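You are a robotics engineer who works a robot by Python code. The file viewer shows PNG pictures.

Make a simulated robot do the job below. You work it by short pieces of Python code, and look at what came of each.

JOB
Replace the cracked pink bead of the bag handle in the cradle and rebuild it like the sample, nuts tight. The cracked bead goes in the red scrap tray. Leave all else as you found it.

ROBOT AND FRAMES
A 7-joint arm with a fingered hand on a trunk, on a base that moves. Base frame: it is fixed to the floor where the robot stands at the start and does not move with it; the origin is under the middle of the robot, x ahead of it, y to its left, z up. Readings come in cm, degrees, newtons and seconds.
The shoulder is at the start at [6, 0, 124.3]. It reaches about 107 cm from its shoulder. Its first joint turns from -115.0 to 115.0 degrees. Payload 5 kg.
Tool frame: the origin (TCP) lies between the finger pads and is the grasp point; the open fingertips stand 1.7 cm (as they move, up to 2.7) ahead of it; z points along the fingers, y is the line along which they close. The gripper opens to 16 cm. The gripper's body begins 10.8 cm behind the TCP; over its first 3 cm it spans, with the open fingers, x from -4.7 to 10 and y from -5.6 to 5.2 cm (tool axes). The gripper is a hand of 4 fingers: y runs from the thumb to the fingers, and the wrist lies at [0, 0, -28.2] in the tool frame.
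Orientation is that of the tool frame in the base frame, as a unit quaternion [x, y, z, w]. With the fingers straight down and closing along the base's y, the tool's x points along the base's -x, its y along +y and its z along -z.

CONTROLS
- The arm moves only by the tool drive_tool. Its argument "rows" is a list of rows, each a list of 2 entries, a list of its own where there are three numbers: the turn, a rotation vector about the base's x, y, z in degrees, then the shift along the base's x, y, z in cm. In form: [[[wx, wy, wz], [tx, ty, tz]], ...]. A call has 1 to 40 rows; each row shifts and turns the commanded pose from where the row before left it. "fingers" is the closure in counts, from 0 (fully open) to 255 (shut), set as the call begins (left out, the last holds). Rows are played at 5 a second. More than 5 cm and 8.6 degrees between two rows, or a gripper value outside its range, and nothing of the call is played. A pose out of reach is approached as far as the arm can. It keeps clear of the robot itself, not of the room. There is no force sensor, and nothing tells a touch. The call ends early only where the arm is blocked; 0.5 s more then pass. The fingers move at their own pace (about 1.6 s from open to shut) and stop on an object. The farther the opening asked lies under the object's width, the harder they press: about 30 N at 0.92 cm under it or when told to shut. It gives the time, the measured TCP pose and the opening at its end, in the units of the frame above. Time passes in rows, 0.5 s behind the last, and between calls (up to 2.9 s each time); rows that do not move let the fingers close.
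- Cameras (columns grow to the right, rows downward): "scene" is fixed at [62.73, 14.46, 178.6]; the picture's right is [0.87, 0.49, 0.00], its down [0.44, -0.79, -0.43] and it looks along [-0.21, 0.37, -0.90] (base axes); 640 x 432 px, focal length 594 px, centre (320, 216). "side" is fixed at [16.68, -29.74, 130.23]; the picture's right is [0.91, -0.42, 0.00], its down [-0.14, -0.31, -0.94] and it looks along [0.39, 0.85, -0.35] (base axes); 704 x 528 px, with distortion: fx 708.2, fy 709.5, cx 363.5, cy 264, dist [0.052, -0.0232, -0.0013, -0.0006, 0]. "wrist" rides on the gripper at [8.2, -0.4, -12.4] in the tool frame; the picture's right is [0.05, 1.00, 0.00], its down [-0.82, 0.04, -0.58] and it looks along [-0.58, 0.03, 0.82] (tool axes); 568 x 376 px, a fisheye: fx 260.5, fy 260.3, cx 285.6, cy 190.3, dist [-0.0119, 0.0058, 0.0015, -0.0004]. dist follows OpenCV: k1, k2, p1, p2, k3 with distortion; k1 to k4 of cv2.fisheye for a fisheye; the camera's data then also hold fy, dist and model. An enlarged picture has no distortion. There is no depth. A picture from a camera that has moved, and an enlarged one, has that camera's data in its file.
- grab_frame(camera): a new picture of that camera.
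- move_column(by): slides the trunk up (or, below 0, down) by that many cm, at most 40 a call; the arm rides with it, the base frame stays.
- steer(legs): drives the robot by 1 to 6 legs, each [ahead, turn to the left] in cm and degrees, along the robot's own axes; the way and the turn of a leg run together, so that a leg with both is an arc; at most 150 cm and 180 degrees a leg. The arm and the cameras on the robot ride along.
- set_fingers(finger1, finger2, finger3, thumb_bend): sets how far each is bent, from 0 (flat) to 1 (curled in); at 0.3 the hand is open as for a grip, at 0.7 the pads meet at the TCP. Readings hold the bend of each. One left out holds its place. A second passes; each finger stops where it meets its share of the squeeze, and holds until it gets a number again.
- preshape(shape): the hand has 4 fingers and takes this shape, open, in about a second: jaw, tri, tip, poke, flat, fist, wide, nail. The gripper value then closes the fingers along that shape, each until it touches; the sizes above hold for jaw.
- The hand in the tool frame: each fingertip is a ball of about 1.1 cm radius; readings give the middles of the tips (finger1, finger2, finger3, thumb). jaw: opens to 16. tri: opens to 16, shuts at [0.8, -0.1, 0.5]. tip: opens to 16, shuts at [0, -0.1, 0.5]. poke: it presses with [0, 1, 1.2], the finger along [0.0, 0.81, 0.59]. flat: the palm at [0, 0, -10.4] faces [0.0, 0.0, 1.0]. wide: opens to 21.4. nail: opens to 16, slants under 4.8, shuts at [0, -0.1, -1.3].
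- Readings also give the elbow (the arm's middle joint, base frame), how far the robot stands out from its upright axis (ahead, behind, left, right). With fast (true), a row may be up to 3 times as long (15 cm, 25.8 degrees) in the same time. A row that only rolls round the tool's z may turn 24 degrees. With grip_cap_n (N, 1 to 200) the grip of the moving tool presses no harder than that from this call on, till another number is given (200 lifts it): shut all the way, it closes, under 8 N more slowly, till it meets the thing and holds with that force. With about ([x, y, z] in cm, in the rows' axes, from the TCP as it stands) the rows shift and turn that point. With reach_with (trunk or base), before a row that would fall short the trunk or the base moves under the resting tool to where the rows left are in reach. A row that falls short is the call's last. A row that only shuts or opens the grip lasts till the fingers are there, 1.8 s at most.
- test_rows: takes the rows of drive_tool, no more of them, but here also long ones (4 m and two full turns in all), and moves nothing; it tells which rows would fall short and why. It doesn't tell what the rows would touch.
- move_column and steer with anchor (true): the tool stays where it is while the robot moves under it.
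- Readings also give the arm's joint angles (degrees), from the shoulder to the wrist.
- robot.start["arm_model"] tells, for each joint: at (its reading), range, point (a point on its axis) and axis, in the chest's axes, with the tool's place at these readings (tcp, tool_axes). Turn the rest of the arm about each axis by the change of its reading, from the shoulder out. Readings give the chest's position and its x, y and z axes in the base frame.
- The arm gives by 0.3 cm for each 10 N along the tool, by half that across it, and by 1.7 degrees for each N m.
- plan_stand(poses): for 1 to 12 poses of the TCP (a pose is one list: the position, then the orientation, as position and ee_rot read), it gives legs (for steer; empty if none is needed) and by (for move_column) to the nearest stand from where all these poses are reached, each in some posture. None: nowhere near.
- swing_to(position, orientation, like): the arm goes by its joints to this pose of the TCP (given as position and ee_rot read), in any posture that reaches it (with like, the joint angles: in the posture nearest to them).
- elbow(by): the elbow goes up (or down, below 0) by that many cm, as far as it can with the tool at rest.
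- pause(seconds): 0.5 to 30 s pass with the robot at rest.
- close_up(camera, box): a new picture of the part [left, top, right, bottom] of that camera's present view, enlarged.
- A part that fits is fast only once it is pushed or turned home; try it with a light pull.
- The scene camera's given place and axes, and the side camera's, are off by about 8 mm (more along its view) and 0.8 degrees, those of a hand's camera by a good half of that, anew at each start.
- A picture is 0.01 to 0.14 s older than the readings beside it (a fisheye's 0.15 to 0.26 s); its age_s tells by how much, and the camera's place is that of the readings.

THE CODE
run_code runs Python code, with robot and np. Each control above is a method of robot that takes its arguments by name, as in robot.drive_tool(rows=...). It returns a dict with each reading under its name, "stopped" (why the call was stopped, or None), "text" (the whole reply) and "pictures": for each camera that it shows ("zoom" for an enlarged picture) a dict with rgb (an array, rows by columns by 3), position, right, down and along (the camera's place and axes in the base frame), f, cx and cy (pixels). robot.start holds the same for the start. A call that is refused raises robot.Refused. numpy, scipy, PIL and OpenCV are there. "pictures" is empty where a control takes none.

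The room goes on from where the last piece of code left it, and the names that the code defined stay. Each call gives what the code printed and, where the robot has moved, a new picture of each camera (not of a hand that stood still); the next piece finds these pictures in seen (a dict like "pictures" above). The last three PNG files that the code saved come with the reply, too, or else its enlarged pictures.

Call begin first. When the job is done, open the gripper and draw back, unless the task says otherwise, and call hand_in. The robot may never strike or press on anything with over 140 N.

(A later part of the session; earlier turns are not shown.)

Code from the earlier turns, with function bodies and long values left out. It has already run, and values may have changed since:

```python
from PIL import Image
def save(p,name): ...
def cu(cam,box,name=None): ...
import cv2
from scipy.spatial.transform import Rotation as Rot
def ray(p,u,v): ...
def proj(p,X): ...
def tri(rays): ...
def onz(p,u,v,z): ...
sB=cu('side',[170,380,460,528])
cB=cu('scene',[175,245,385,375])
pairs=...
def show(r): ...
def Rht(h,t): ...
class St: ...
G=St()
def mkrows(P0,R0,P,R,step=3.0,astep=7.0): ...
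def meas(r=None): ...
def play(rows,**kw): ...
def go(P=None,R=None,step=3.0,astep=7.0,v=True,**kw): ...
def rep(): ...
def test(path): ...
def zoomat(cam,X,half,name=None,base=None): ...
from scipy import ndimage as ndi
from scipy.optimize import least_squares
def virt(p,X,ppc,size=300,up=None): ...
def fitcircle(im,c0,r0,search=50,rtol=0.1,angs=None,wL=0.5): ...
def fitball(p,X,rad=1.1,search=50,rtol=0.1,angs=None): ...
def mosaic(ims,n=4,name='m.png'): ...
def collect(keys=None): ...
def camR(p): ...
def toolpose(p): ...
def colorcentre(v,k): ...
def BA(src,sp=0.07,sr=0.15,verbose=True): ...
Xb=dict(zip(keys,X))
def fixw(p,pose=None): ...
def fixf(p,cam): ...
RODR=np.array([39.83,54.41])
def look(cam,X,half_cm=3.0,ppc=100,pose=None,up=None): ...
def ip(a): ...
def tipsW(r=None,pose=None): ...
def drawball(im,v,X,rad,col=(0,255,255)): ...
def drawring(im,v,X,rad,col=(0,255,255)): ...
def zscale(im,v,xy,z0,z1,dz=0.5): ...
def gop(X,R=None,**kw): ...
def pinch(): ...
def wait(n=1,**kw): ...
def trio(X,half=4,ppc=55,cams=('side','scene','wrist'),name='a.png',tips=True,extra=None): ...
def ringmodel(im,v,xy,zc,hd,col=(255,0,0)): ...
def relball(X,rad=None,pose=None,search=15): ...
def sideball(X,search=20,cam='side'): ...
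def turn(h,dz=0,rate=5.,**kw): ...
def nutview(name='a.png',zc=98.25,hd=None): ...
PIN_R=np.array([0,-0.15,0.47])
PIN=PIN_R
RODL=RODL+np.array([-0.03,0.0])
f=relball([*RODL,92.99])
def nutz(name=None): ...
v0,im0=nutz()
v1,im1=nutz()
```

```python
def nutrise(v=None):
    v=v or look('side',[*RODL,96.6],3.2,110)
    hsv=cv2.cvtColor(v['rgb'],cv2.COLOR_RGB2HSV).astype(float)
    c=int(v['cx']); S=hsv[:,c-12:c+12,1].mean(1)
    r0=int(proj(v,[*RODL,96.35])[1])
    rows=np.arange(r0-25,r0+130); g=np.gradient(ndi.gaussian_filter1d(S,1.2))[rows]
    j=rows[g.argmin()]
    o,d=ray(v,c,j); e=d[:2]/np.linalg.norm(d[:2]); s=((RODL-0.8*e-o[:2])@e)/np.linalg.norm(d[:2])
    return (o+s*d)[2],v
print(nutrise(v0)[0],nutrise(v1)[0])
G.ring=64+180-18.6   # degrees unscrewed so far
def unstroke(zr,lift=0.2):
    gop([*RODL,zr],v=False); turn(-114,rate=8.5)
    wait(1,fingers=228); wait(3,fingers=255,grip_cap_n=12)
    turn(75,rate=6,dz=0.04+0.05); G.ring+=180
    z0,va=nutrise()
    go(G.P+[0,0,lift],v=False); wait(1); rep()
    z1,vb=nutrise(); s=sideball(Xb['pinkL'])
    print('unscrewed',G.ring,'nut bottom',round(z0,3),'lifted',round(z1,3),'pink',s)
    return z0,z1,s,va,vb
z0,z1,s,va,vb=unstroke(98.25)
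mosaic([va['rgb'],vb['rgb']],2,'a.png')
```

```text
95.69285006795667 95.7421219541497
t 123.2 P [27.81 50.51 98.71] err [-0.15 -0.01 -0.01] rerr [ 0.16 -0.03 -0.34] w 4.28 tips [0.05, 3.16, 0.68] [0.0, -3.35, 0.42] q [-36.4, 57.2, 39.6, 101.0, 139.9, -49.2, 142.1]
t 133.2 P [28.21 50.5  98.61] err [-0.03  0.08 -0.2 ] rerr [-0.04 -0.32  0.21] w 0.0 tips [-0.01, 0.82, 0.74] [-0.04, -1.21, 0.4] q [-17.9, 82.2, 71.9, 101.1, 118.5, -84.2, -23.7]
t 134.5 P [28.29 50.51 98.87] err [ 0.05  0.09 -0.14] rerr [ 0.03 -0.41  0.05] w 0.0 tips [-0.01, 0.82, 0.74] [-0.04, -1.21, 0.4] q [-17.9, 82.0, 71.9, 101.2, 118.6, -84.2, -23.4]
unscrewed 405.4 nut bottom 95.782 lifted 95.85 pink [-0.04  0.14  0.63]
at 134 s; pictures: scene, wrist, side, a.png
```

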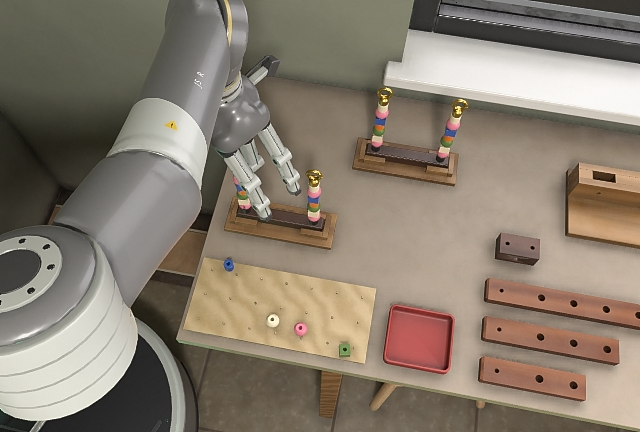

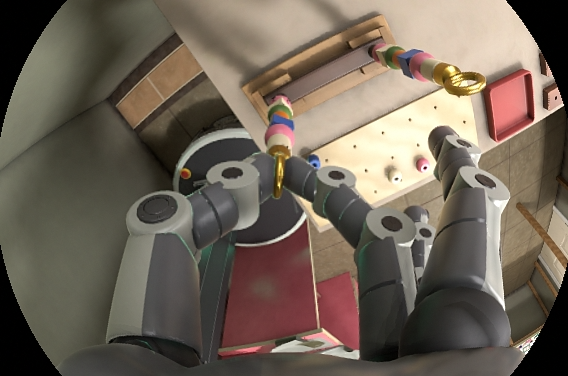

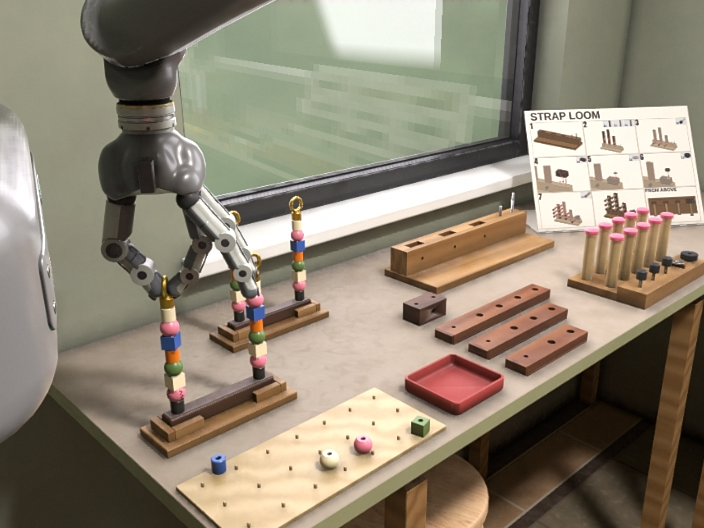

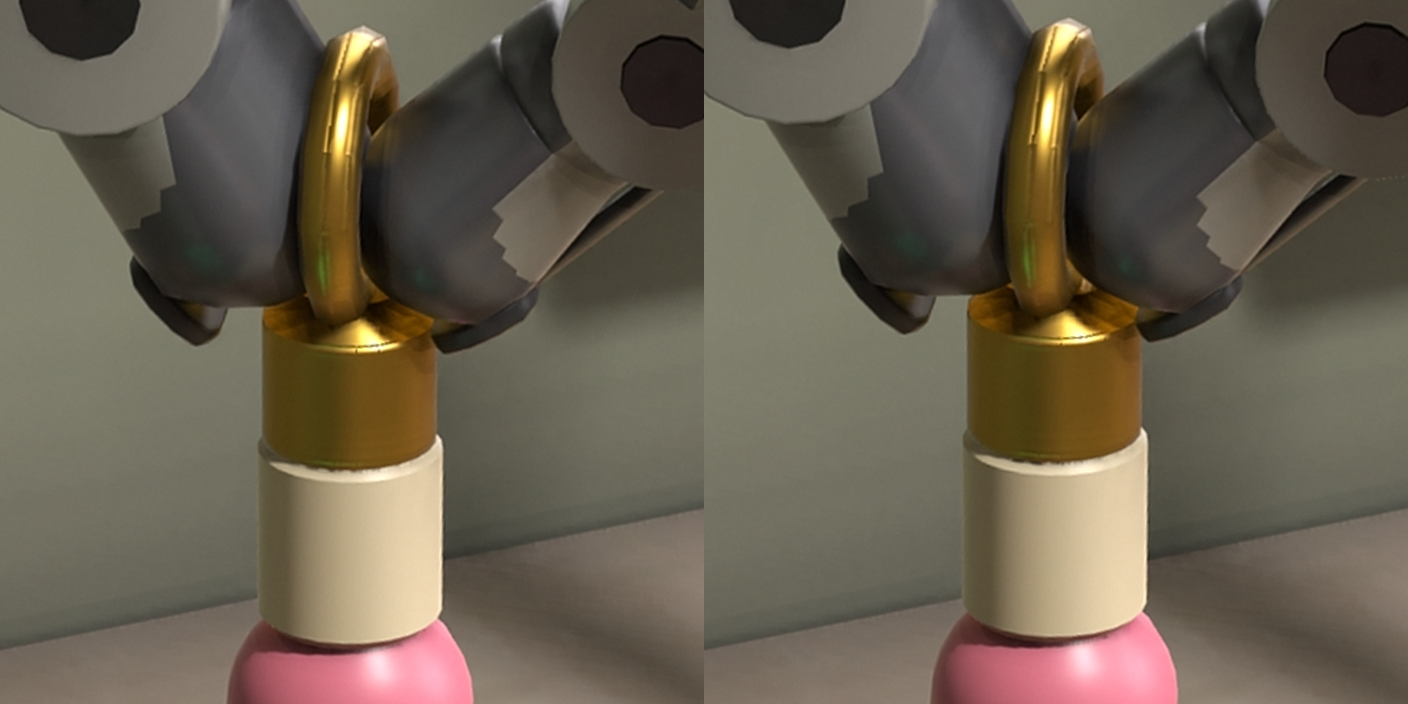

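```python
va=look('side',[*RODL,82.5],3.2,100); print('lowR',sideball(Xb['lowR']),'greenL',sideball(Xb['greenL']))
go(G.P-[0,0,0.2],v=False); wait(2,fingers=185); rep()
vb=look('side',[*RODL,82.5],3.2,100); print('lowR',sideball(Xb['lowR']),'greenL',sideball(Xb['greenL']),'pinkL',sideball(Xb['pinkL']))
mosaic([va['rgb'],vb['rgb']],2,'b.png')
z,v=nutrise(); print(z)
mosaic([v1['rgb'],v['rgb']],2,'a.png')
```

```text
lowR [-0.06  0.05  0.59] greenL [-0.05  0.04  0.58]
t 137.0 P [28.25 50.47 98.72] err [ 0.01  0.05 -0.09] rerr [ 0.14 -0.18  0.05] w 4.4 tips [-0.06, 3.33, 0.62] [-0.04, -3.49, 0.39] q [-17.9, 82.2, 71.9, 101.1, 118.5, -84.1, -23.7]
lowR [-0.07 -0.02  0.58] greenL [-0.06 -0.03  0.6 ] pinkL [-0.06  0.06  0.62]
95.77167481212786
at 137 s; pictures: scene, wrist, side, b.png, a.png
```

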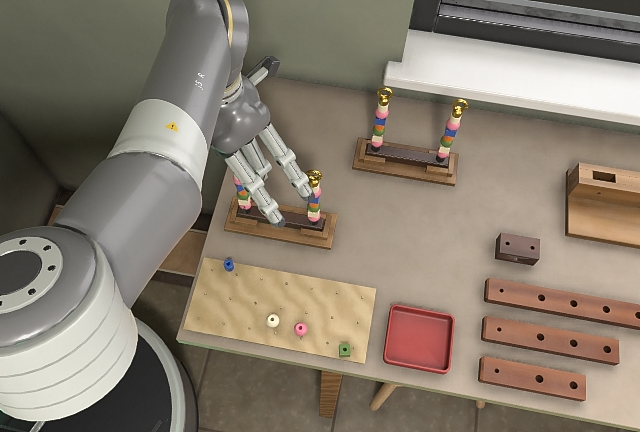

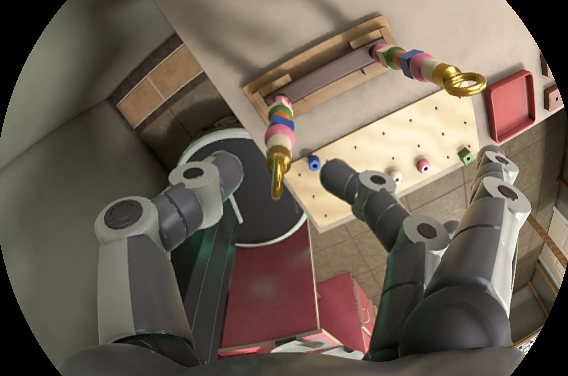

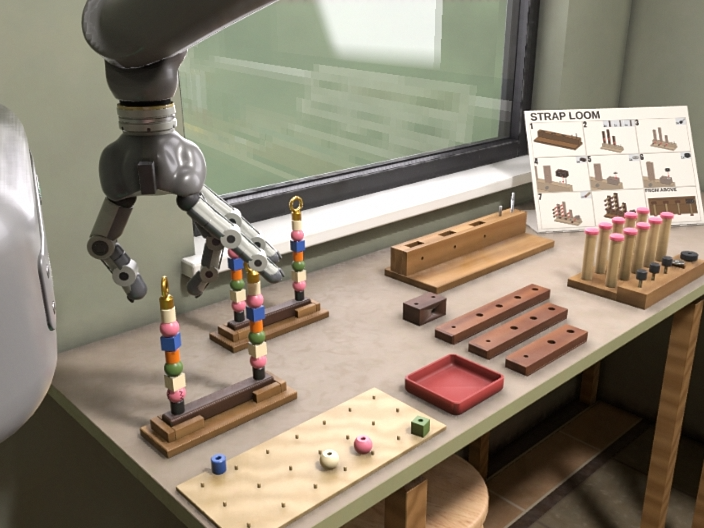

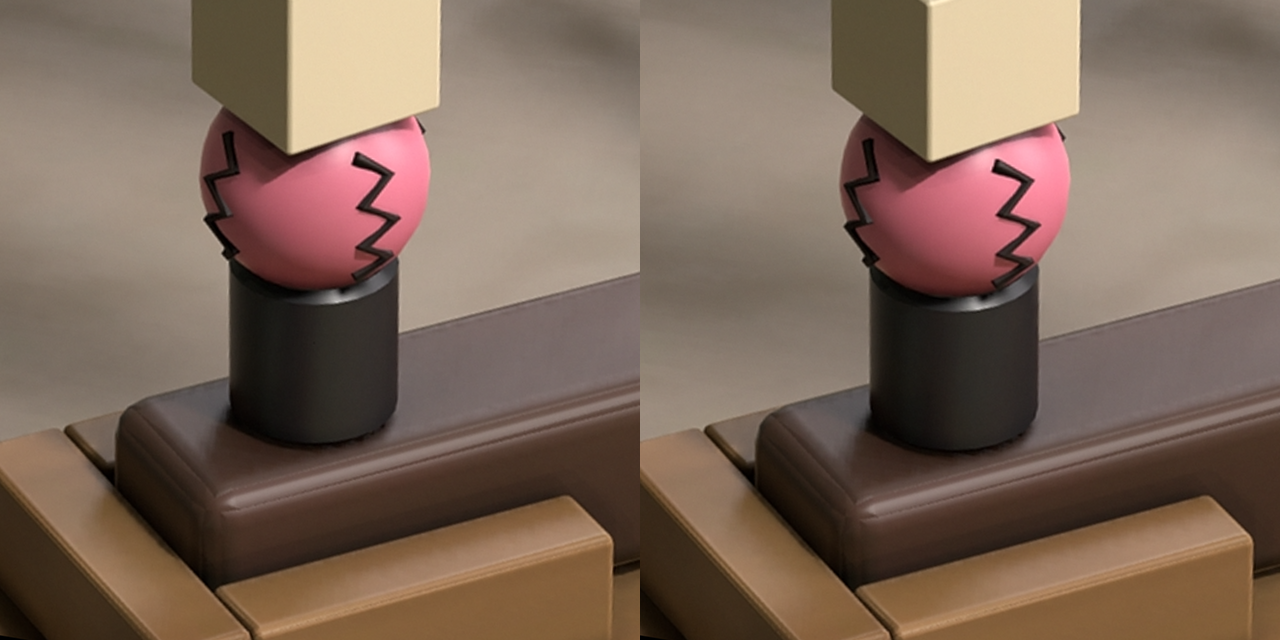

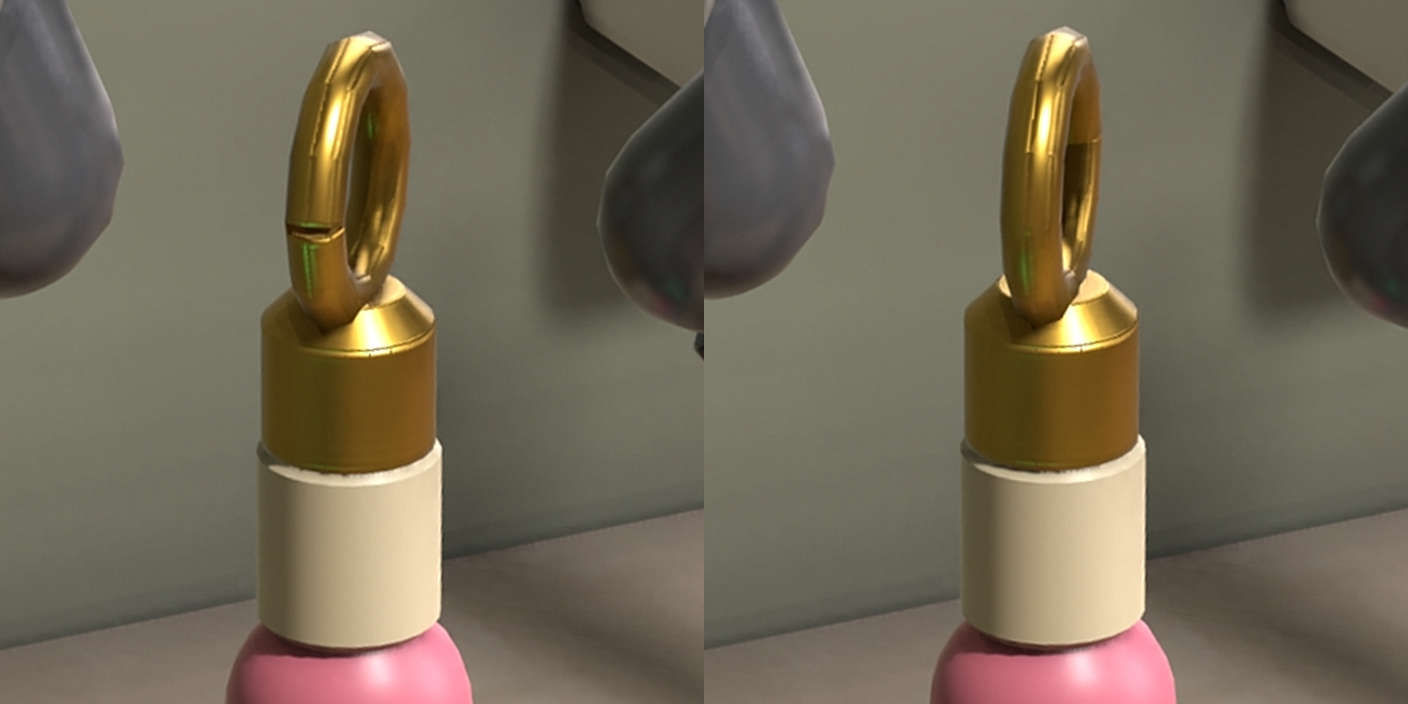

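```python
def unstroke(zr,lift=0.25,h0=-110):
    gop([*RODL,zr],v=False); turn(h0,rate=8.5)
    wait(1,fingers=228); wait(3,fingers=255,grip_cap_n=12)
    turn(75,rate=6,dz=0.04); G.ring+=180
    z0,va=nutrise(); s0=sideball(Xb['pinkL'])
    go(G.P+[0,0,lift],v=False); wait(1)
    z1,vb=nutrise(); s=sideball(Xb['pinkL'])
    print('unscrewed',G.ring,'nut bottom',round(z0,3),'pink',s0,'lifted',round(z1,3),'pink',s)
    free=(z1-s[1])-(z0-s0[1])>0.05
    if not free:
        go(G.P-[0,0,lift],v=False); wait(2,fingers=185)
    return free,z0,va,vb
zn=95.77
for i in range(3):
    free,zn,va,vb=unstroke(98.3+zn-95.7)
    if free or zn>96.1: break
print(free)
mosaic([va['rgb'],vb['rgb']],2,'a.png')
```

```text
t 142.2 P [27.89 50.49 98.73] err [-0.06 -0.02 -0.11] rerr [ 0.07 -0.09  0.21] w 4.39 tips [-0.06, 3.33, 0.62] [-0.04, -3.49, 0.39] q [-36.1, 57.2, 40.1, 101.1, 139.8, -49.7, 138.0]
t 151.9 P [28.19 50.4  98.67] err [-0.05 -0.02 -0.21] rerr [-0.11 -0.23  0.3 ] w 0.02 tips [0.0, 0.96, 0.5] [-0.02, -1.25, 0.45] q [-17.9, 82.4, 72.3, 101.0, 118.6, -84.8, -23.8]
unscrewed 585.4 nut bottom 95.801 pink [-0.02  0.07  0.63] lifted 95.821 pink [0.02 0.08 0.62]
t 160.8 P [27.79 50.46 98.55] err [-0.16 -0.05 -0.32] rerr [ 0.23 -0.12 -0.2 ] w 4.32 tips [-0.01, 3.25, 0.59] [0.0, -3.38, 0.37] q [-35.8, 57.4, 40.5, 101.2, 139.4, -49.9, 138.8]
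t 170.5 P [28.26 50.48 98.81] err [ 0.02  0.06 -0.1 ] rerr [-0.16  0.02  0.46] w 0.01 tips [-0.01, 0.93, 0.64] [0.02, -1.1, 0.36] q [-17.8, 82.9, 72.5, 100.7, 118.7, -85.2, -24.0]
unscrewed 765.4 nut bottom 95.762 pink [-0.    0.04  0.61] lifted 95.86 pink [0.06 0.12 0.6 ]
t 179.6 P [27.93 50.47 98.5 ] err [-0.02 -0.04 -0.33] rerr [ 0.16 -0.03 -0.2 ] w 4.28 tips [-0.01, 3.2, 0.65] [-0.04, -3.53, 0.32] q [-35.3, 57.9, 41.3, 101.0, 138.5, -50.4, 139.3]
t 189.3 P [28.22 50.43 98.73] err [-0.02  0.01 -0.14] rerr [-0.04 -0.32  0.46] w 0.0 tips [-0.02, 0.86, 0.59] [-0.05, -1.2, 0.34] q [-17.7, 82.6, 72.5, 101.0, 118.7, -85.1, -23.9]
unscrewed 945.4 nut bottom 95.801 pink [-0.05  0.06  0.63] lifted 95.782 pink [-0.03  0.05  0.64]
False
at 193 s; pictures: scene, wrist, side, a.png
```

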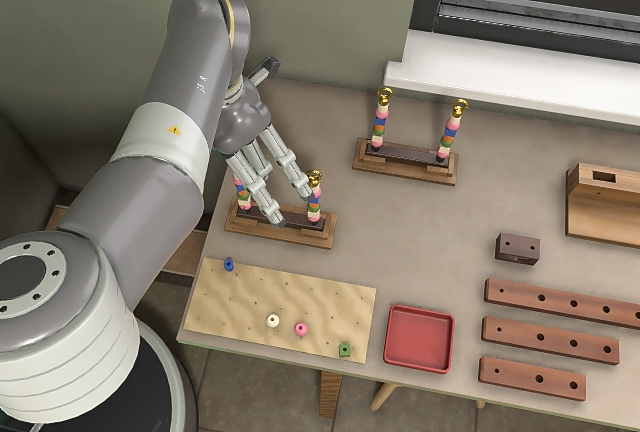

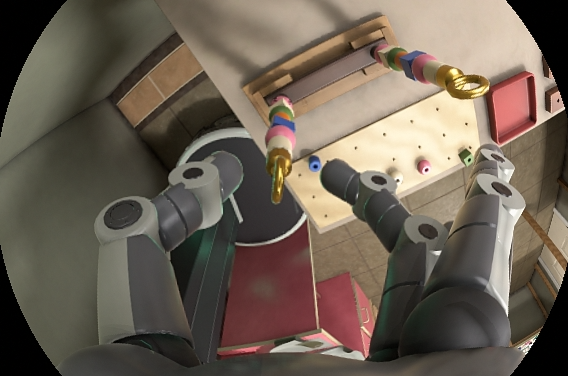

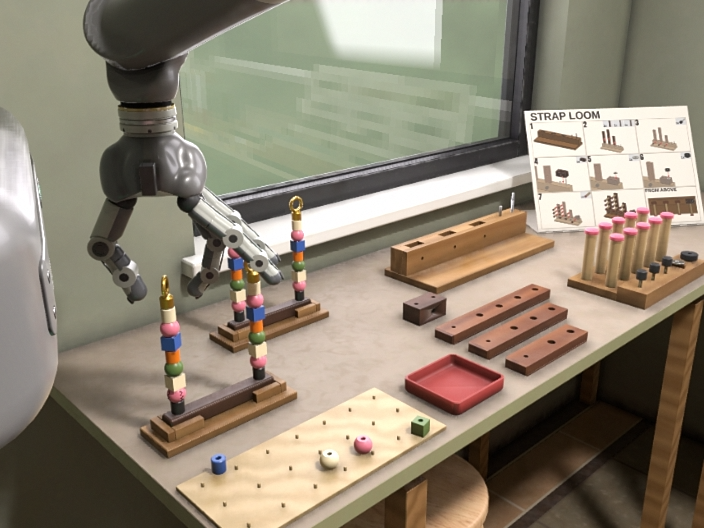

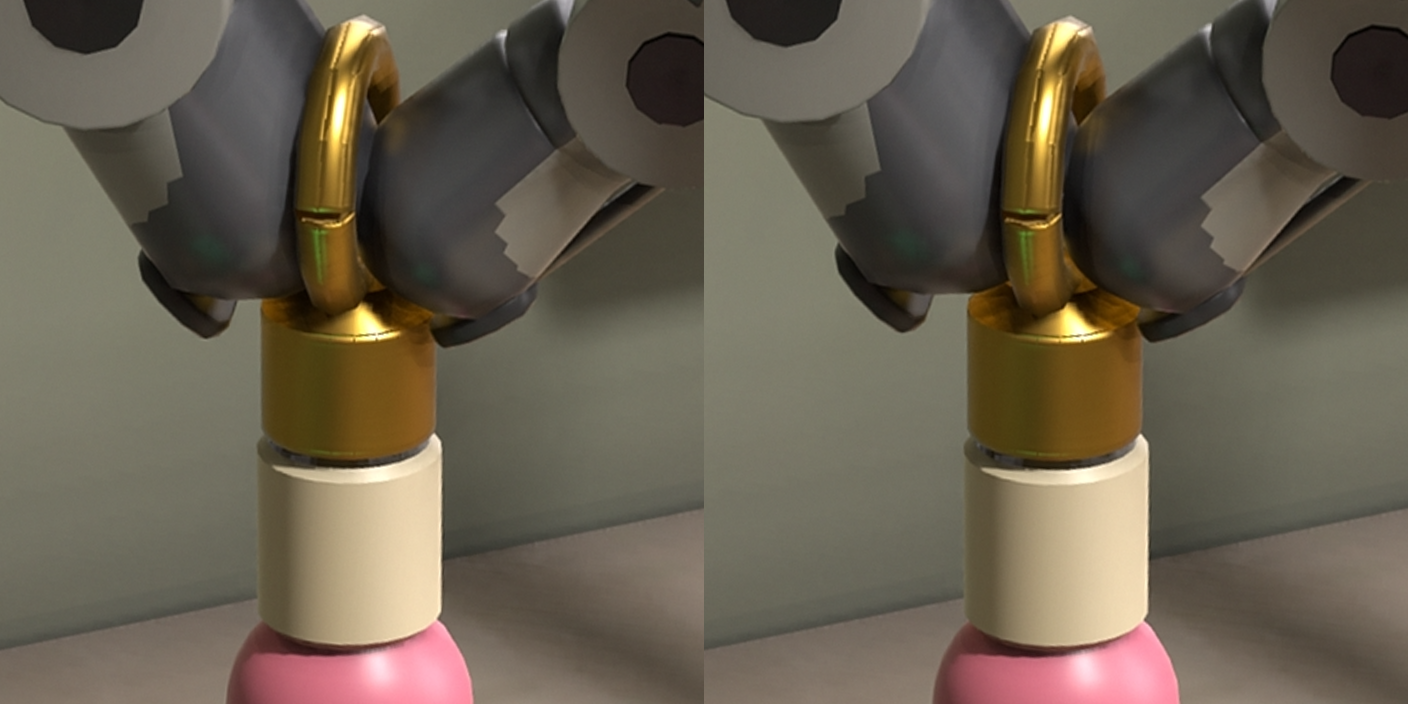

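```python
a=look('side',[*RODL,95.8],1.5,220); b=look('wrist',[*RODL,95.8],1.5,220)
mosaic([a['rgb'],b['rgb']],2,'a.png')
a=look('side',[*RODR,95.8],1.5,220); b=look('side',[*Xb['s_pinkL'][:2],95.8],1.5,220)
mosaic([a['rgb'],b['rgb']],2,'b.png')
rep(); f=relball([*RODL,93.03]); print(f['X'],f['q'])
```

```text
t 192.6 P [28.14 50.61 98.55] err [-0.1   0.19 -0.32] rerr [-0.16  0.02  0.3 ] w 4.55 tips [-0.01, 3.3, 0.57] [-0.01, -3.5, 0.37] q [-17.8, 82.8, 72.4, 100.8, 118.7, -84.8, -24.0]
[28.03 50.37 93.33] 0.7444444444444445
at 193 s; pictures: a.png, b.png
```

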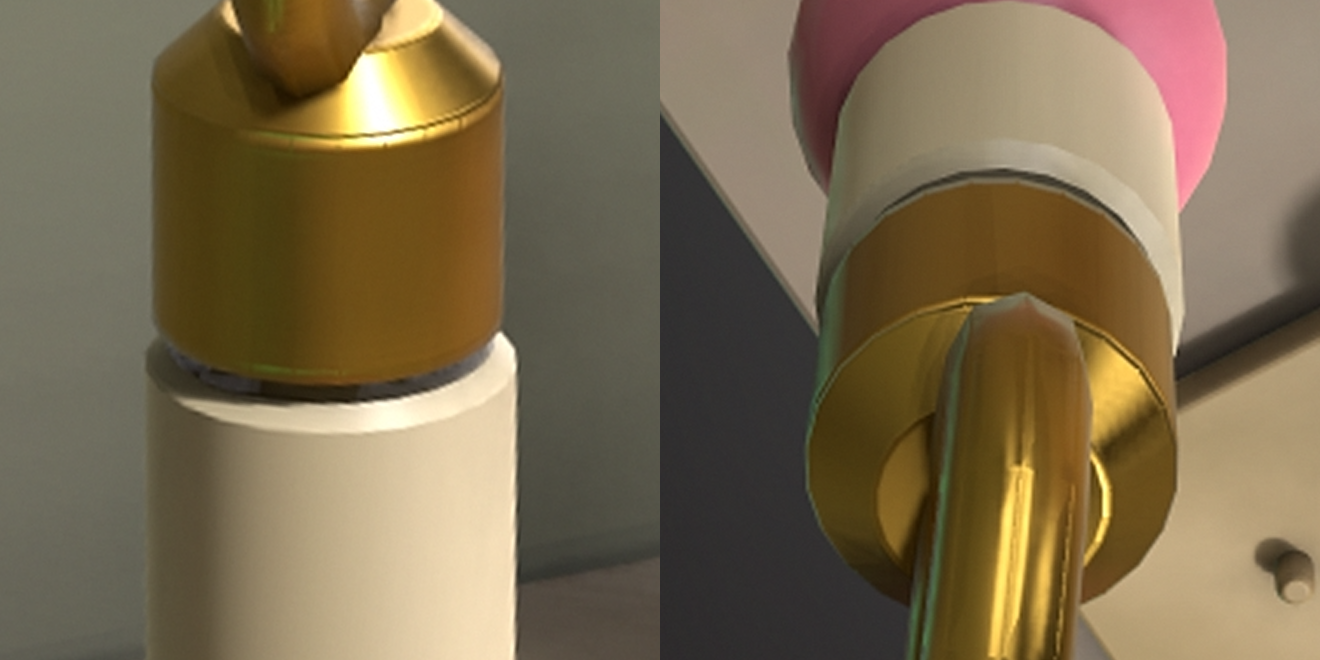

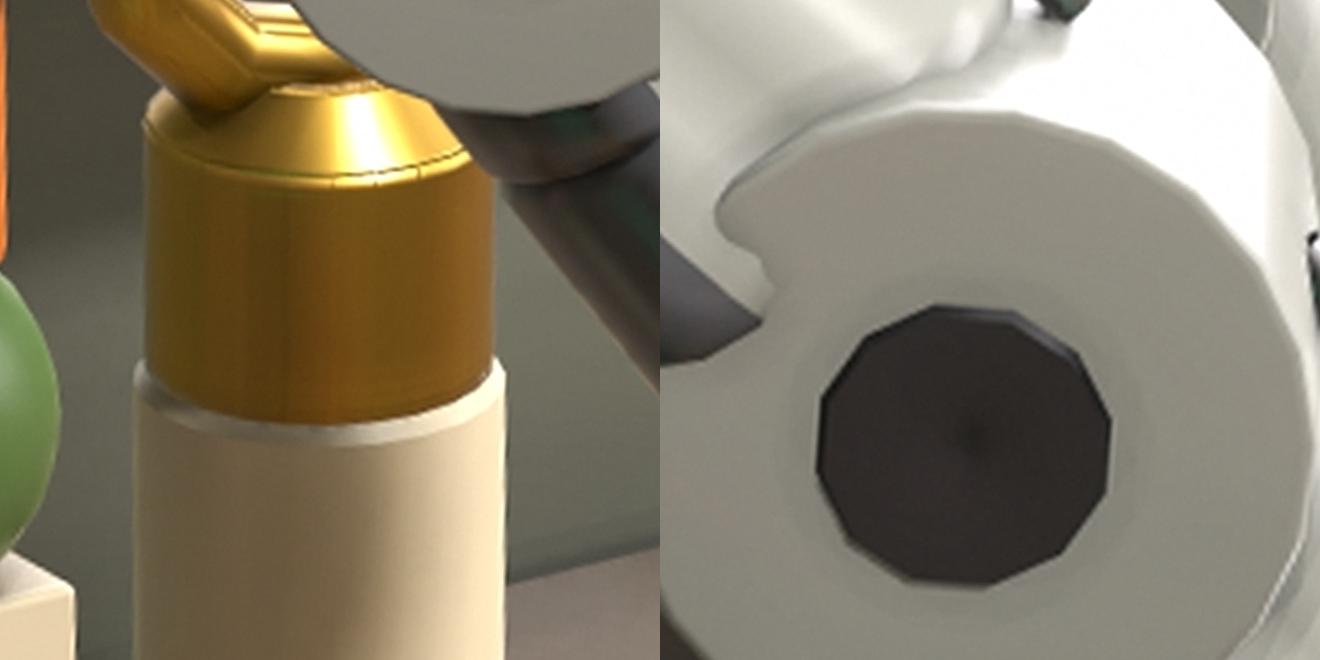

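```python
def sync(rot=True):
    p=robot.grab_frame(camera='wrist')['pictures']['wrist']
    P1,R1=toolpose(p); P2,R2=meas()
    P=(P1+P2)/2; R=Rot.from_matrix([R1,R2]).mean().as_matrix()
    d=P-G.P; w=Rot.from_matrix(R@G.R.T).as_rotvec(degrees=True)
    if np.linalg.norm(d)>0.12: G.P=P
    if rot and np.linalg.norm(w)>0.5: G.R=R
    return d,w
def nutrise(v=None):
    v=v or look('side',[*RODL,97.6],3.2,110)
    hsv=cv2.cvtColor(v['rgb'],cv2.COLOR_RGB2HSV).astype(float)
    c=int(v['cx']); m=(hsv[...,1]>110)&(hsv[...,0]>12)&(hsv[...,0]<32)&(hsv[...,2]>60)
    m=ndi.binary_opening(m,iterations=1)[:,c-50:c+50]
    j=np.where(m.sum(1)>8)[0].min()
    o,d=ray(v,c,j); e=d[:2]/np.linalg.norm(d[:2]); s=((RODL-o[:2])@e)/np.linalg.norm(d[:2])
    return (o+s*d)[2],v
print([round(nutrise(x)[0],3) for x in (v0,v1,va,vb)],nutrise()[0])
print(sync())
def unstroke(zr,lift=0.3,h0=-110):
    sync(); gop([*RODL,zr],Rht(G.h,0),v=False); turn(h0,rate=8.5)
    wait(1,fingers=228); wait(3,fingers=255,grip_cap_n=12)
    turn(75,rate=6,dz=0.04); G.ring+=180
    z0,va=nutrise(); s0=sideball(Xb['pinkL'])
    go(G.P+[0,0,lift],v=False); wait(1)
    z1,vb=nutrise(); s=sideball(Xb['pinkL'])
    print('unscrewed',G.ring,'ring top',round(z0,3),'pink',s0,'lifted',round(z1,3),'pink',s)
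    free=(z1-s[1])-(z0-s0[1])>0.05
    if not free:
        go(G.P-[0,0,lift],v=False); wait(2,fingers=185); z0=nutrise()[0]; print('released',z0)
    return free,z0,va,vb
zn=nutrise()[0]
for i in range(3):
    free,zn,va,vb=unstroke(zn-1.3)
    if free: break
print(free)
mosaic([va['rgb'],vb['rgb']],2,'a.png')
```

```text
[np.float64(99.559), np.float64(99.607), np.float64(99.761), np.float64(99.741)] 99.74185926412976
(array([ 0.01,  0.15, -0.33]), array([-0.13,  0.01,  0.27]))
t 198.1 P [27.96 50.45 99.  ] err [ 0.01 -0.06  0.08] rerr [0.19 0.13 0.21] w 4.52 tips [-0.01, 3.3, 0.57] [-0.01, -3.5, 0.37] q [-35.7, 56.4, 40.4, 101.4, 141.1, -50.0, 137.1]
t 208.3 P [28.17 50.22 98.98] err [-0.07 -0.2   0.02] rerr [ 0.12 -0.34  0.46] w 0.04 tips [0.02, 0.78, 0.46] [0.0, -1.06, 0.26] q [-17.4, 82.2, 72.6, 101.7, 118.6, -84.9, -23.4]
unscrewed 1125.4 ring top 99.723 pink [ 0.04 -0.    0.59] lifted 99.838 pink [0.1  0.11 0.6 ]
released 99.79959045052928
t 217.6 P [28.04 50.39 98.97] err [ 0.09 -0.12  0.  ] rerr [ 0.07 -0.09  0.21] w 4.45 tips [0.02, 3.16, 0.6] [0.04, -3.46, 0.43] q [-35.4, 56.7, 40.9, 101.2, 140.3, -50.6, 137.8]
t 227.5 P [28.3  50.33 98.91] err [ 0.06 -0.09 -0.1 ] rerr [ 0.21 -0.27  0.3 ] w 0.0 tips [-0.05, 0.89, 0.59] [-0.01, -1.06, 0.33] q [-17.4, 82.7, 72.7, 101.3, 118.3, -85.0, -23.7]
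unscrewed 1305.4 ring top 99.848 pink [0.07 0.07 0.61] lifted 100.03 pink [0.11 0.23 0.64]
released 99.82844520749376
t 235.9 P [27.71 50.47 98.96] err [-0.24 -0.04 -0.04] rerr [-0.16  0.03  0.05] w 4.23 tips [0.03, 3.26, 0.75] [0.0, -3.46, 0.44] q [-35.9, 56.7, 40.6, 101.1, 140.6, -50.6, 138.0]
t 245.6 P [28.36 50.5  98.96] err [ 0.12  0.08 -0.08] rerr [ 0.12 -0.34  0.78] w 0.0 tips [-0.05, 0.51, 0.45] [-0.02, -1.16, 0.23] q [-17.5, 83.1, 73.0, 101.1, 118.3, -85.6, -23.8]
unscrewed 1485.4 ring top 100.011 pink [-0.25  0.11  0.66] lifted 100.088 pink [-0.27  0.13  0.67]
True
at 247 s; pictures: scene, wrist, side, a.png
```

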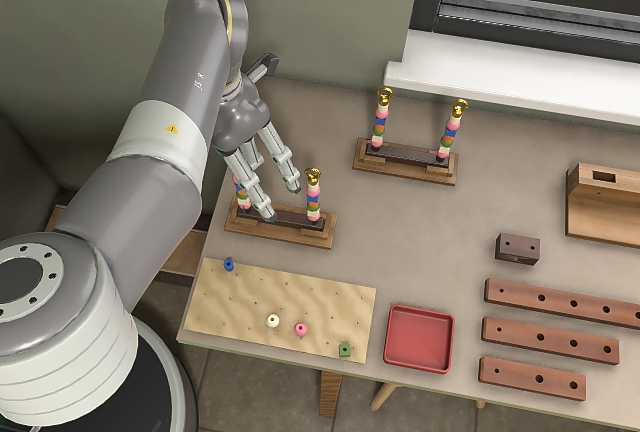

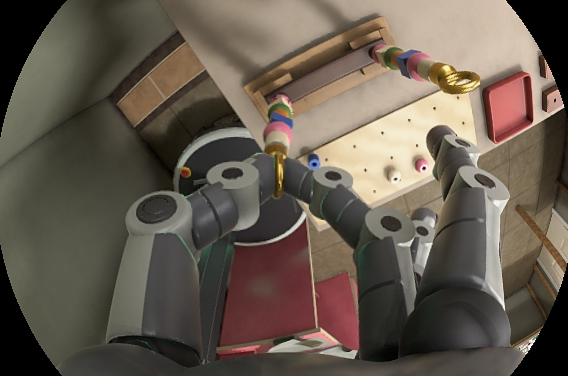

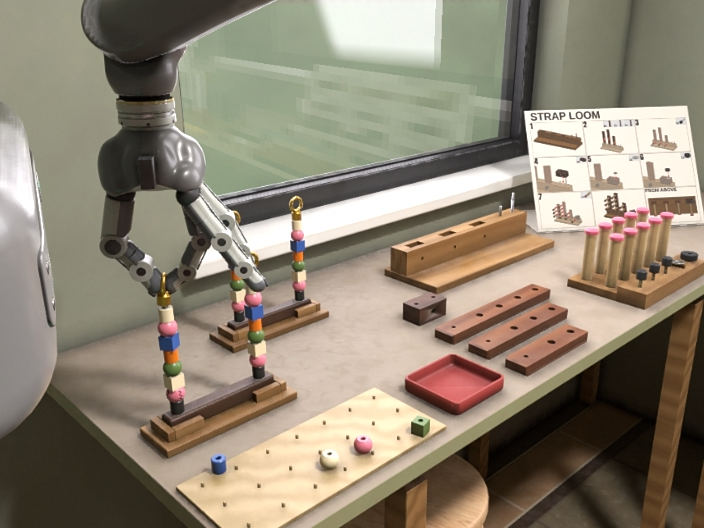

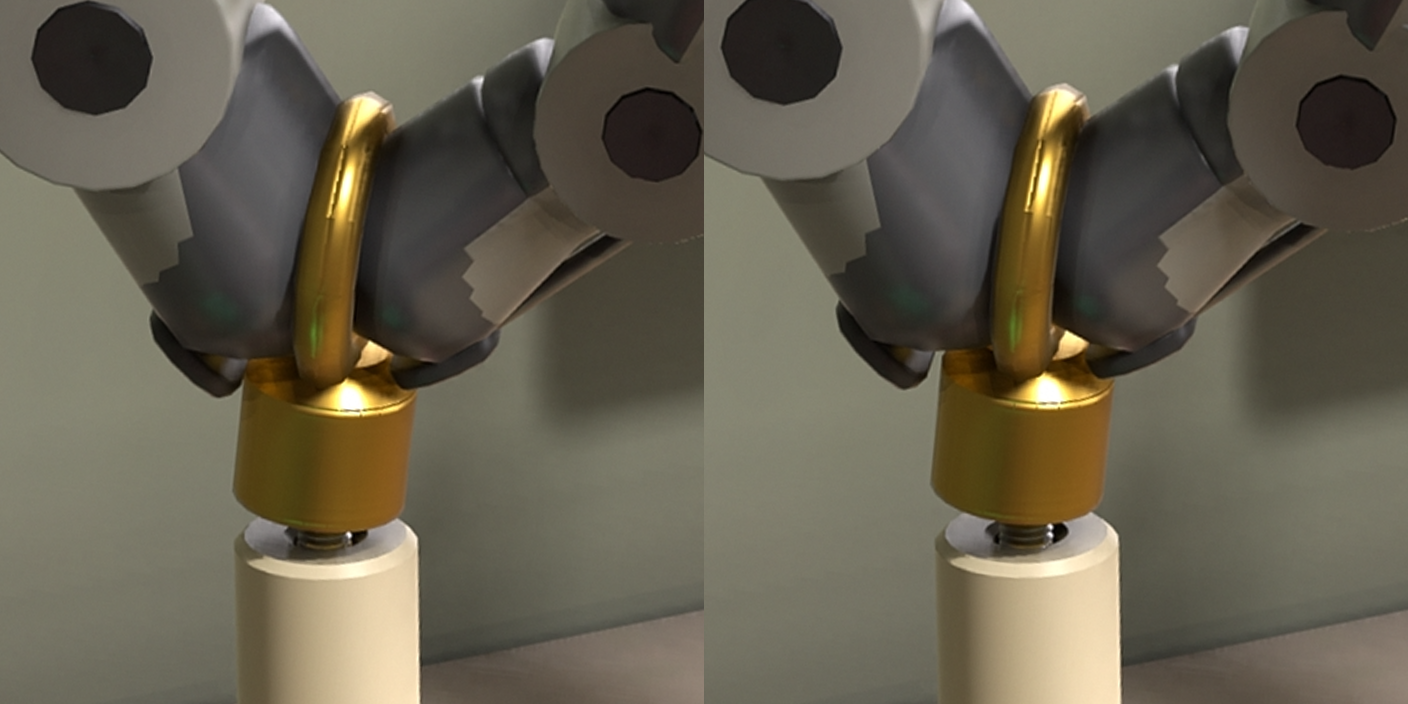

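```python
SR=np.array([0.99,-0.14,0])
go(G.P+0.22*SR+[0,0,0.1],step=0.15); wait(1); print(sideball(Xb['pinkL']),sideball(Xb['lowR']))
go(G.P+[0,0,0.5],step=0.15); wait(1); print(sideball(Xb['pinkL']),sideball(Xb['lowR']))
vs=trio([*RODL,97.3],cams=('side','wrist'),half=3.2,ppc=100,tips=False)
```

```text
t 247.2 P [28.36 50.4  99.25] err [-0.1   0.01 -0.19] rerr [ 0.23 -0.11  0.62] w 0.0 tips [-0.05, 0.51, 0.45] [-0.02, -1.16, 0.23] q [-17.3, 82.8, 73.1, 101.2, 118.7, -85.5, -23.9]
[-0.15  0.12  0.67] [-0.09  0.03  0.62]
t 248.6 P [28.27 50.5  99.76] err [-0.19  0.11 -0.18] rerr [ 0.16 -0.02  0.46] w 0.0 tips [-0.05, 0.51, 0.45] [-0.02, -1.16, 0.23] q [-17.2, 82.3, 73.3, 101.3, 119.3, -85.7, -24.0]
[-0.12  0.11  0.67] [-0.08 -0.    0.62]
at 249 s; pictures: scene, wrist, side, a.png
```

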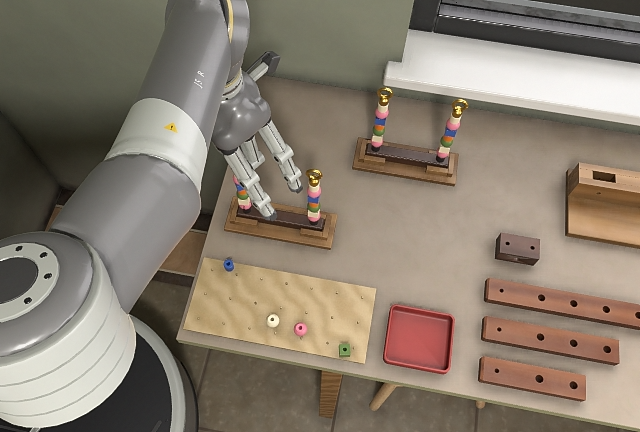

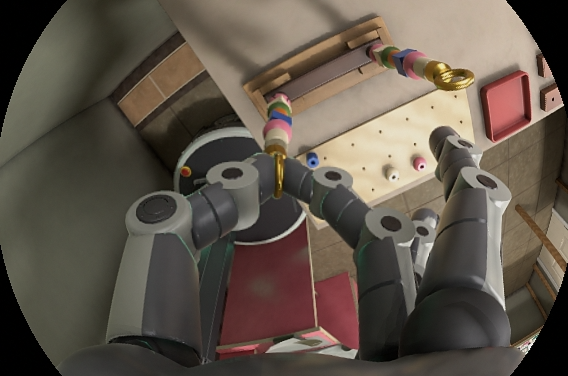

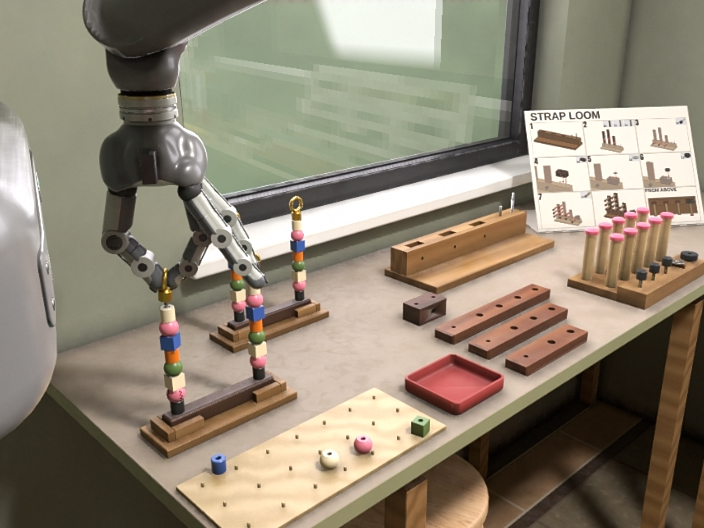

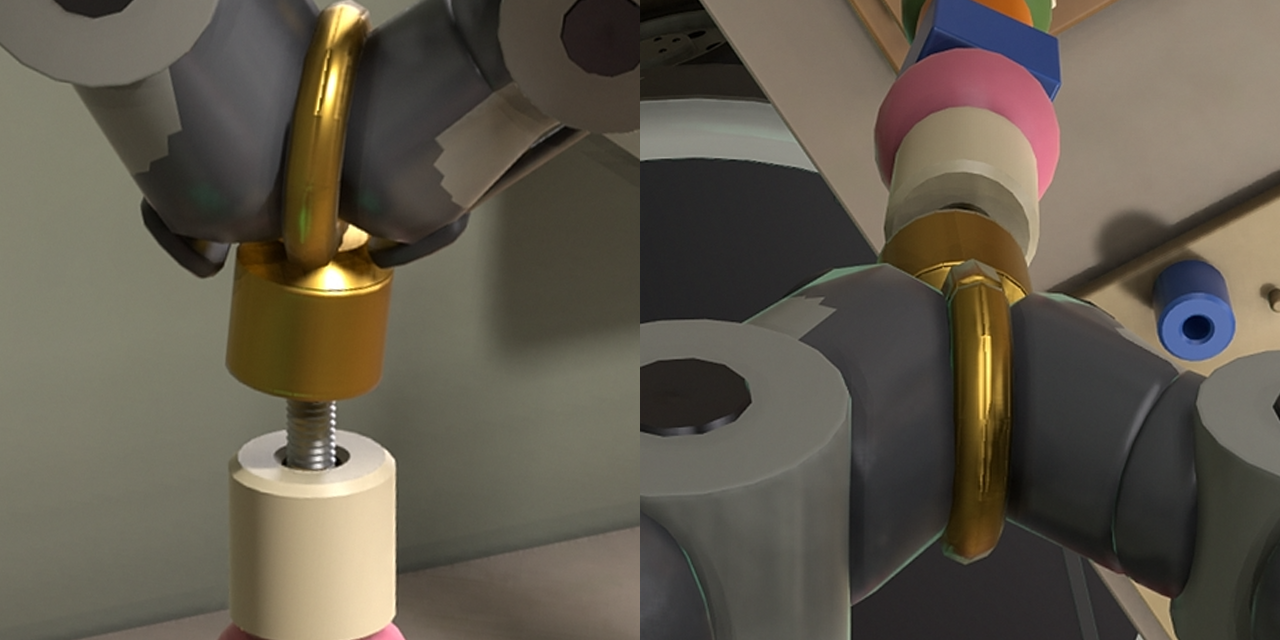

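```python
go(G.P+[0,0,1.3],step=0.25); wait(2); print(sideball(Xb['pinkL']),sideball(Xb['lowR'])); print(sync())
vs=trio([*RODL,98.2],cams=('side','wrist'),half=3.6,ppc=95,tips=False,extra=lambda im,v,c:(zscale(im,v,RODL,95,102) if c=='side' else None))
print(G.P,pinch())
```

```text
t 250.4 P [ 28.31  50.42 101.24] err [-0.15  0.03  0.  ] rerr [ 0.16 -0.02  0.46] w 0.0 tips [-0.05, 0.51, 0.45] [-0.02, -1.16, 0.23] q [-16.9, 81.2, 74.6, 101.7, 121.1, -87.0, -23.6]
[-0.06  0.06  0.62] [-0.05 -0.02  0.59]
(array([-0.08,  0.09, -0.06]), array([0.17, 0.02, 0.63]))
[ 28.38  50.48 101.18] [ 28.24  50.52 100.71]
at 251 s; pictures: scene, wrist, side, a.png
```

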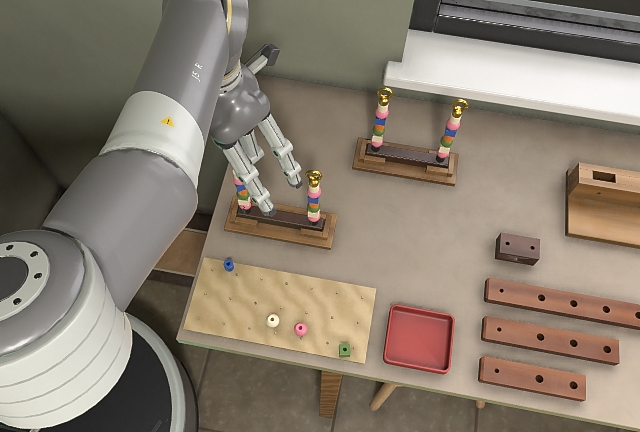

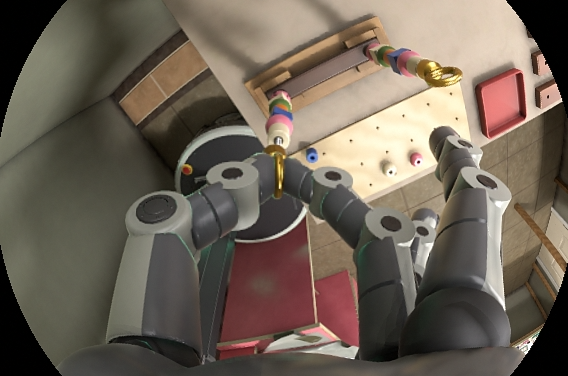

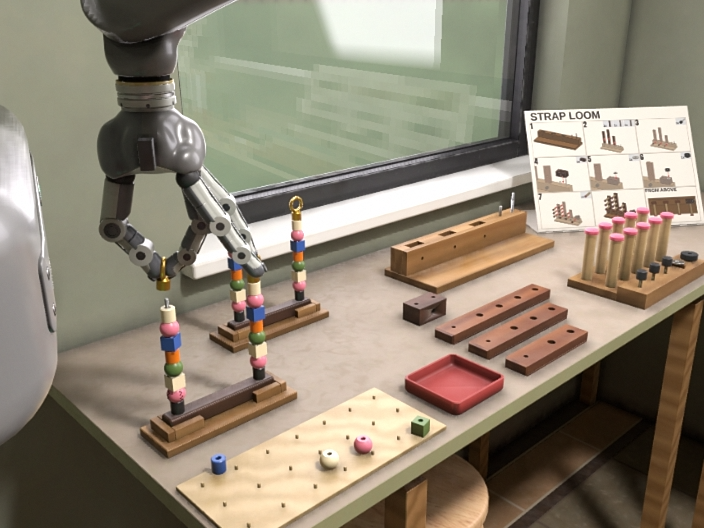

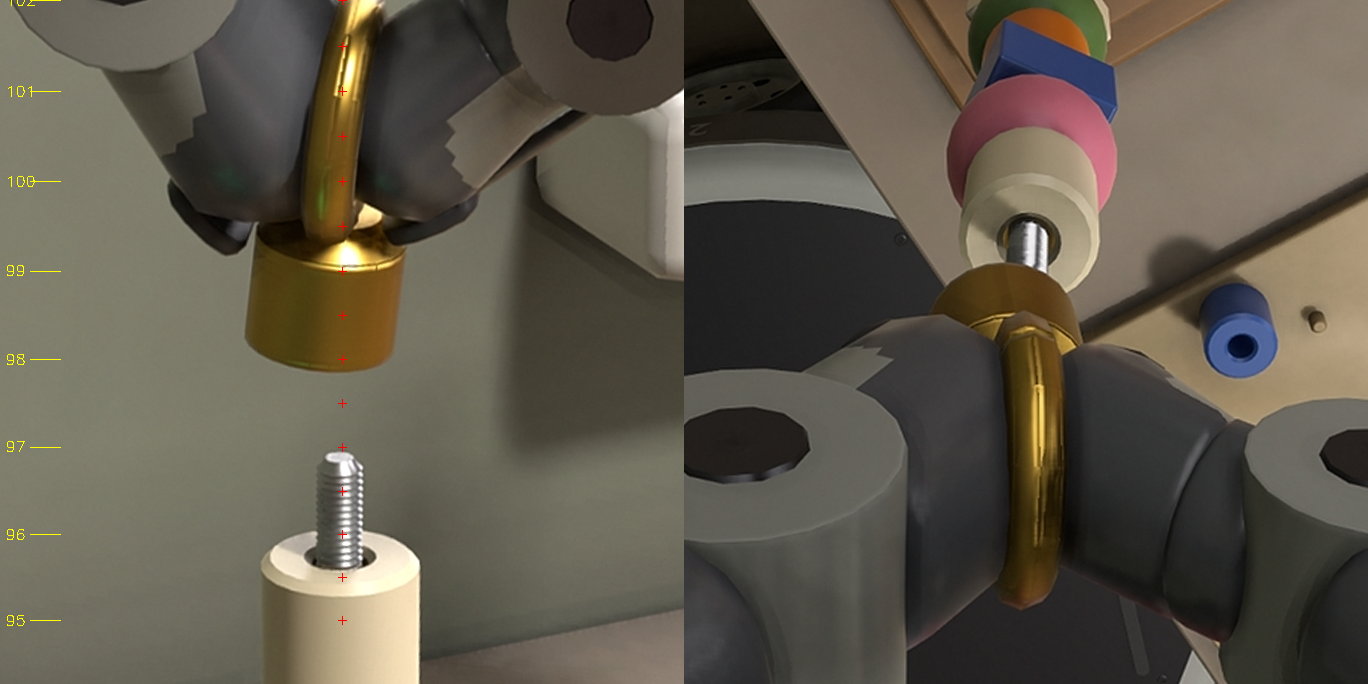

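```python
def nut_sdf(q):
    r=np.hypot(q[...,0],q[...,1]); z=q[...,2]
    d1=np.maximum(r-0.8,-z); d1=np.maximum(d1,((r-0.8)*0.32+(z-1.19)*0.32)/0.4525); d1=np.maximum(d1,z-1.5)
    d1=np.maximum(d1,((r-0.8)-z+0.05)/1.414)
    d2=np.hypot(np.hypot(q[...,0],z-2.59)-1.05,q[...,1])-0.25
    return np.minimum(d1,d2)
def goldmask(im):
    hsv=cv2.cvtColor(im,cv2.COLOR_RGB2HSV)
    m=(hsv[...,1]>135)&(hsv[...,0]>10)&(hsv[...,0]<45)&(hsv[...,2]>35)
    return ndi.binary_opening(ndi.binary_closing(m,iterations=2),iterations=2)
def fitnut(vs,O,Rn,name='a.png'):
    data=[]
    for v in vs:
        m=goldmask(v['rgb']); cs,_=cv2.findContours(m.astype(np.uint8),cv2.RETR_EXTERNAL,cv2.CHAIN_APPROX_NONE)
        pts=np.vstack([c[:,0] for c in cs if len(c)>60])[::6].astype(float)
        H=m.shape[0]; pts=pts[(pts.min(1)>2)&(pts.max(1)<H-3)]
        d=np.array([ray(v,*p)[1] for p in pts]); data.append((v['position'],d,pts))
    def res(x):
        R=Rot.from_rotvec(x[3:],degrees=True).as_matrix()@Rn; c=O+Rn[:,2]*1.5+x[:3]; o=c-R[:,2]*1.5; out=[]
        for p,d,_ in data:
            s=(d@(c-p))[:,None]+np.linspace(-3,3,241)[None]
            out.append(nut_sdf((p+d[:,None]*s[...,None]-o)@R).min(1))
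        return np.concatenate(out)
    x=np.zeros(6)
    for fs in (0.12,0.04,0.015): x=least_squares(res,x,loss='cauchy',f_scale=fs,diff_step=None,x_scale=[.1,.1,.1,3,3,3]).x
    R=Rot.from_rotvec(x[3:],degrees=True).as_matrix()@Rn; o=O+Rn[:,2]*1.5+x[:3]-R[:,2]*1.5
    rr=res(x); i=0; ims=[]
    for v,(p,d,pts) in zip(vs,data):
        im=v['rgb'].copy()
        for a,e in zip(pts,rr[i:i+len(pts)]): cv2.circle(im,ip(a),1,(0,255,255) if abs(e)<0.03 else (255,0,255),-1)
        i+=len(pts); t=np.linspace(0,2*np.pi,50)
        for loc in (np.c_[0.8*np.cos(t),0.8*np.sin(t),0*t],np.c_[0.8*np.cos(t),0.8*np.sin(t),0*t+1.19],np.c_[1.05*np.cos(t),0*t,2.59+1.05*np.sin(t)]):
            cv2.polylines(im,[np.round(proj(v,o+loc@R.T)*8).astype(np.int32)],True,(255,0,0),1,cv2.LINE_AA,3)
        ims.append(im)
    mosaic(ims,len(ims),name); return o,R,(np.abs(rr)<0.03).mean()
def Rz(a): return Rot.from_euler('z',a,degrees=True).as_matrix()
def heldnut(name='a.png',cams=('side','wrist')):
    c=pinch()+G.R[:,2]*0.8
    vs=[look(cam,c,3.0,100,pose=(G.P,G.R)) for cam in cams]
    Rn=G.R@np.diag([1,-1,-1.]); o,R,q=fitnut(vs,pinch()-Rn[:,2]*2.59,Rn,name)
    G.no=G.R.T@(o-G.P); G.nR=G.R.T@R
    print('nut bottom',o,'axis',R[:,2],'tilt',np.degrees(np.arccos(R[2,2])).round(1),'ring heading',np.degrees(np.arctan2(R[1,0],R[0,0])).round(1),'in tool',G.no,'inl',round(q,2))
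    return o,R
o,Rn=heldnut()
# pegs from the earlier board pictures
sBf=fixf(sB,'side'); cBf=fixf(cB,'scene')
pg={(0,0):((79,402),(113,92)),(0,6):((495,192),(570,177)),(1,6):((552,223),(558,252)),(2,0):((191,498),(70,240)),(0,3):((307,287),(339,134)),(1,2):((292,363),(246,194)),(2,5):((554,290),(465,316))}
A=[];Y=[]
for k,(a,b_) in pg.items():
    Xp,e=tri([ray(sBf,*a),ray(cBf,*b_)]); print(k,Xp,np.array(e)); A.append([1,*k]); Y.append(Xp)
PG=np.linalg.lstsq(np.array(A,float),np.array(Y),rcond=None)[0]; print(PG)
def peg(i,j): return np.array([1,i,j])@PG
for k in ['sp_green','sp_blue','crad_fl','crad_fr','board_bl','board_br','board_fr']:
    a,u,v,b_,u2,v2=pairs[k]; print(k,tri([ray(fixf(a,'side'),u,v),ray(fixf(b_,'scene'),u2,v2)])[0])
```

```text
nut bottom [27.84 50.56 98.15] axis [ 0.1  -0.01  1.  ] tilt 5.6 ring heading 78.4 in tool [-0.07 -0.54  3.02] inl 0.43
(0, 0) [28.2  38.38 78.98] [0.01 0.01]
(0, 6) [53.71 46.95 78.99] [0.02 0.02]
(1, 6) [55.16 42.75 78.97] [0.02 0.02]
(2, 0) [31.08 29.85 79.04] [0.01 0.01]
(0, 3) [40.94 42.66 78.98] [0. 0.]
(1, 2) [38.17 37.01 78.95] [0.02 0.02]
(2, 5) [52.36 37.06 78.96] [0.02 0.02]
[[28.2  38.36 78.99]
 [ 1.45 -4.24  0.  ]
 [ 4.25  1.44 -0.  ]]
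sp_green [55.49 37.18 80.36]
sp_blue [30.59 40.34 80.39]
crad_fl [25.78 45.93 79.12]
crad_fr [44.53 52.44 78.92]
board_bl [25.54 39.67 78.54]
board_br [55.04 49.7  78.48]
board_fr [59.38 37.23 78.36]
at 251 s; pictures: a.png
```

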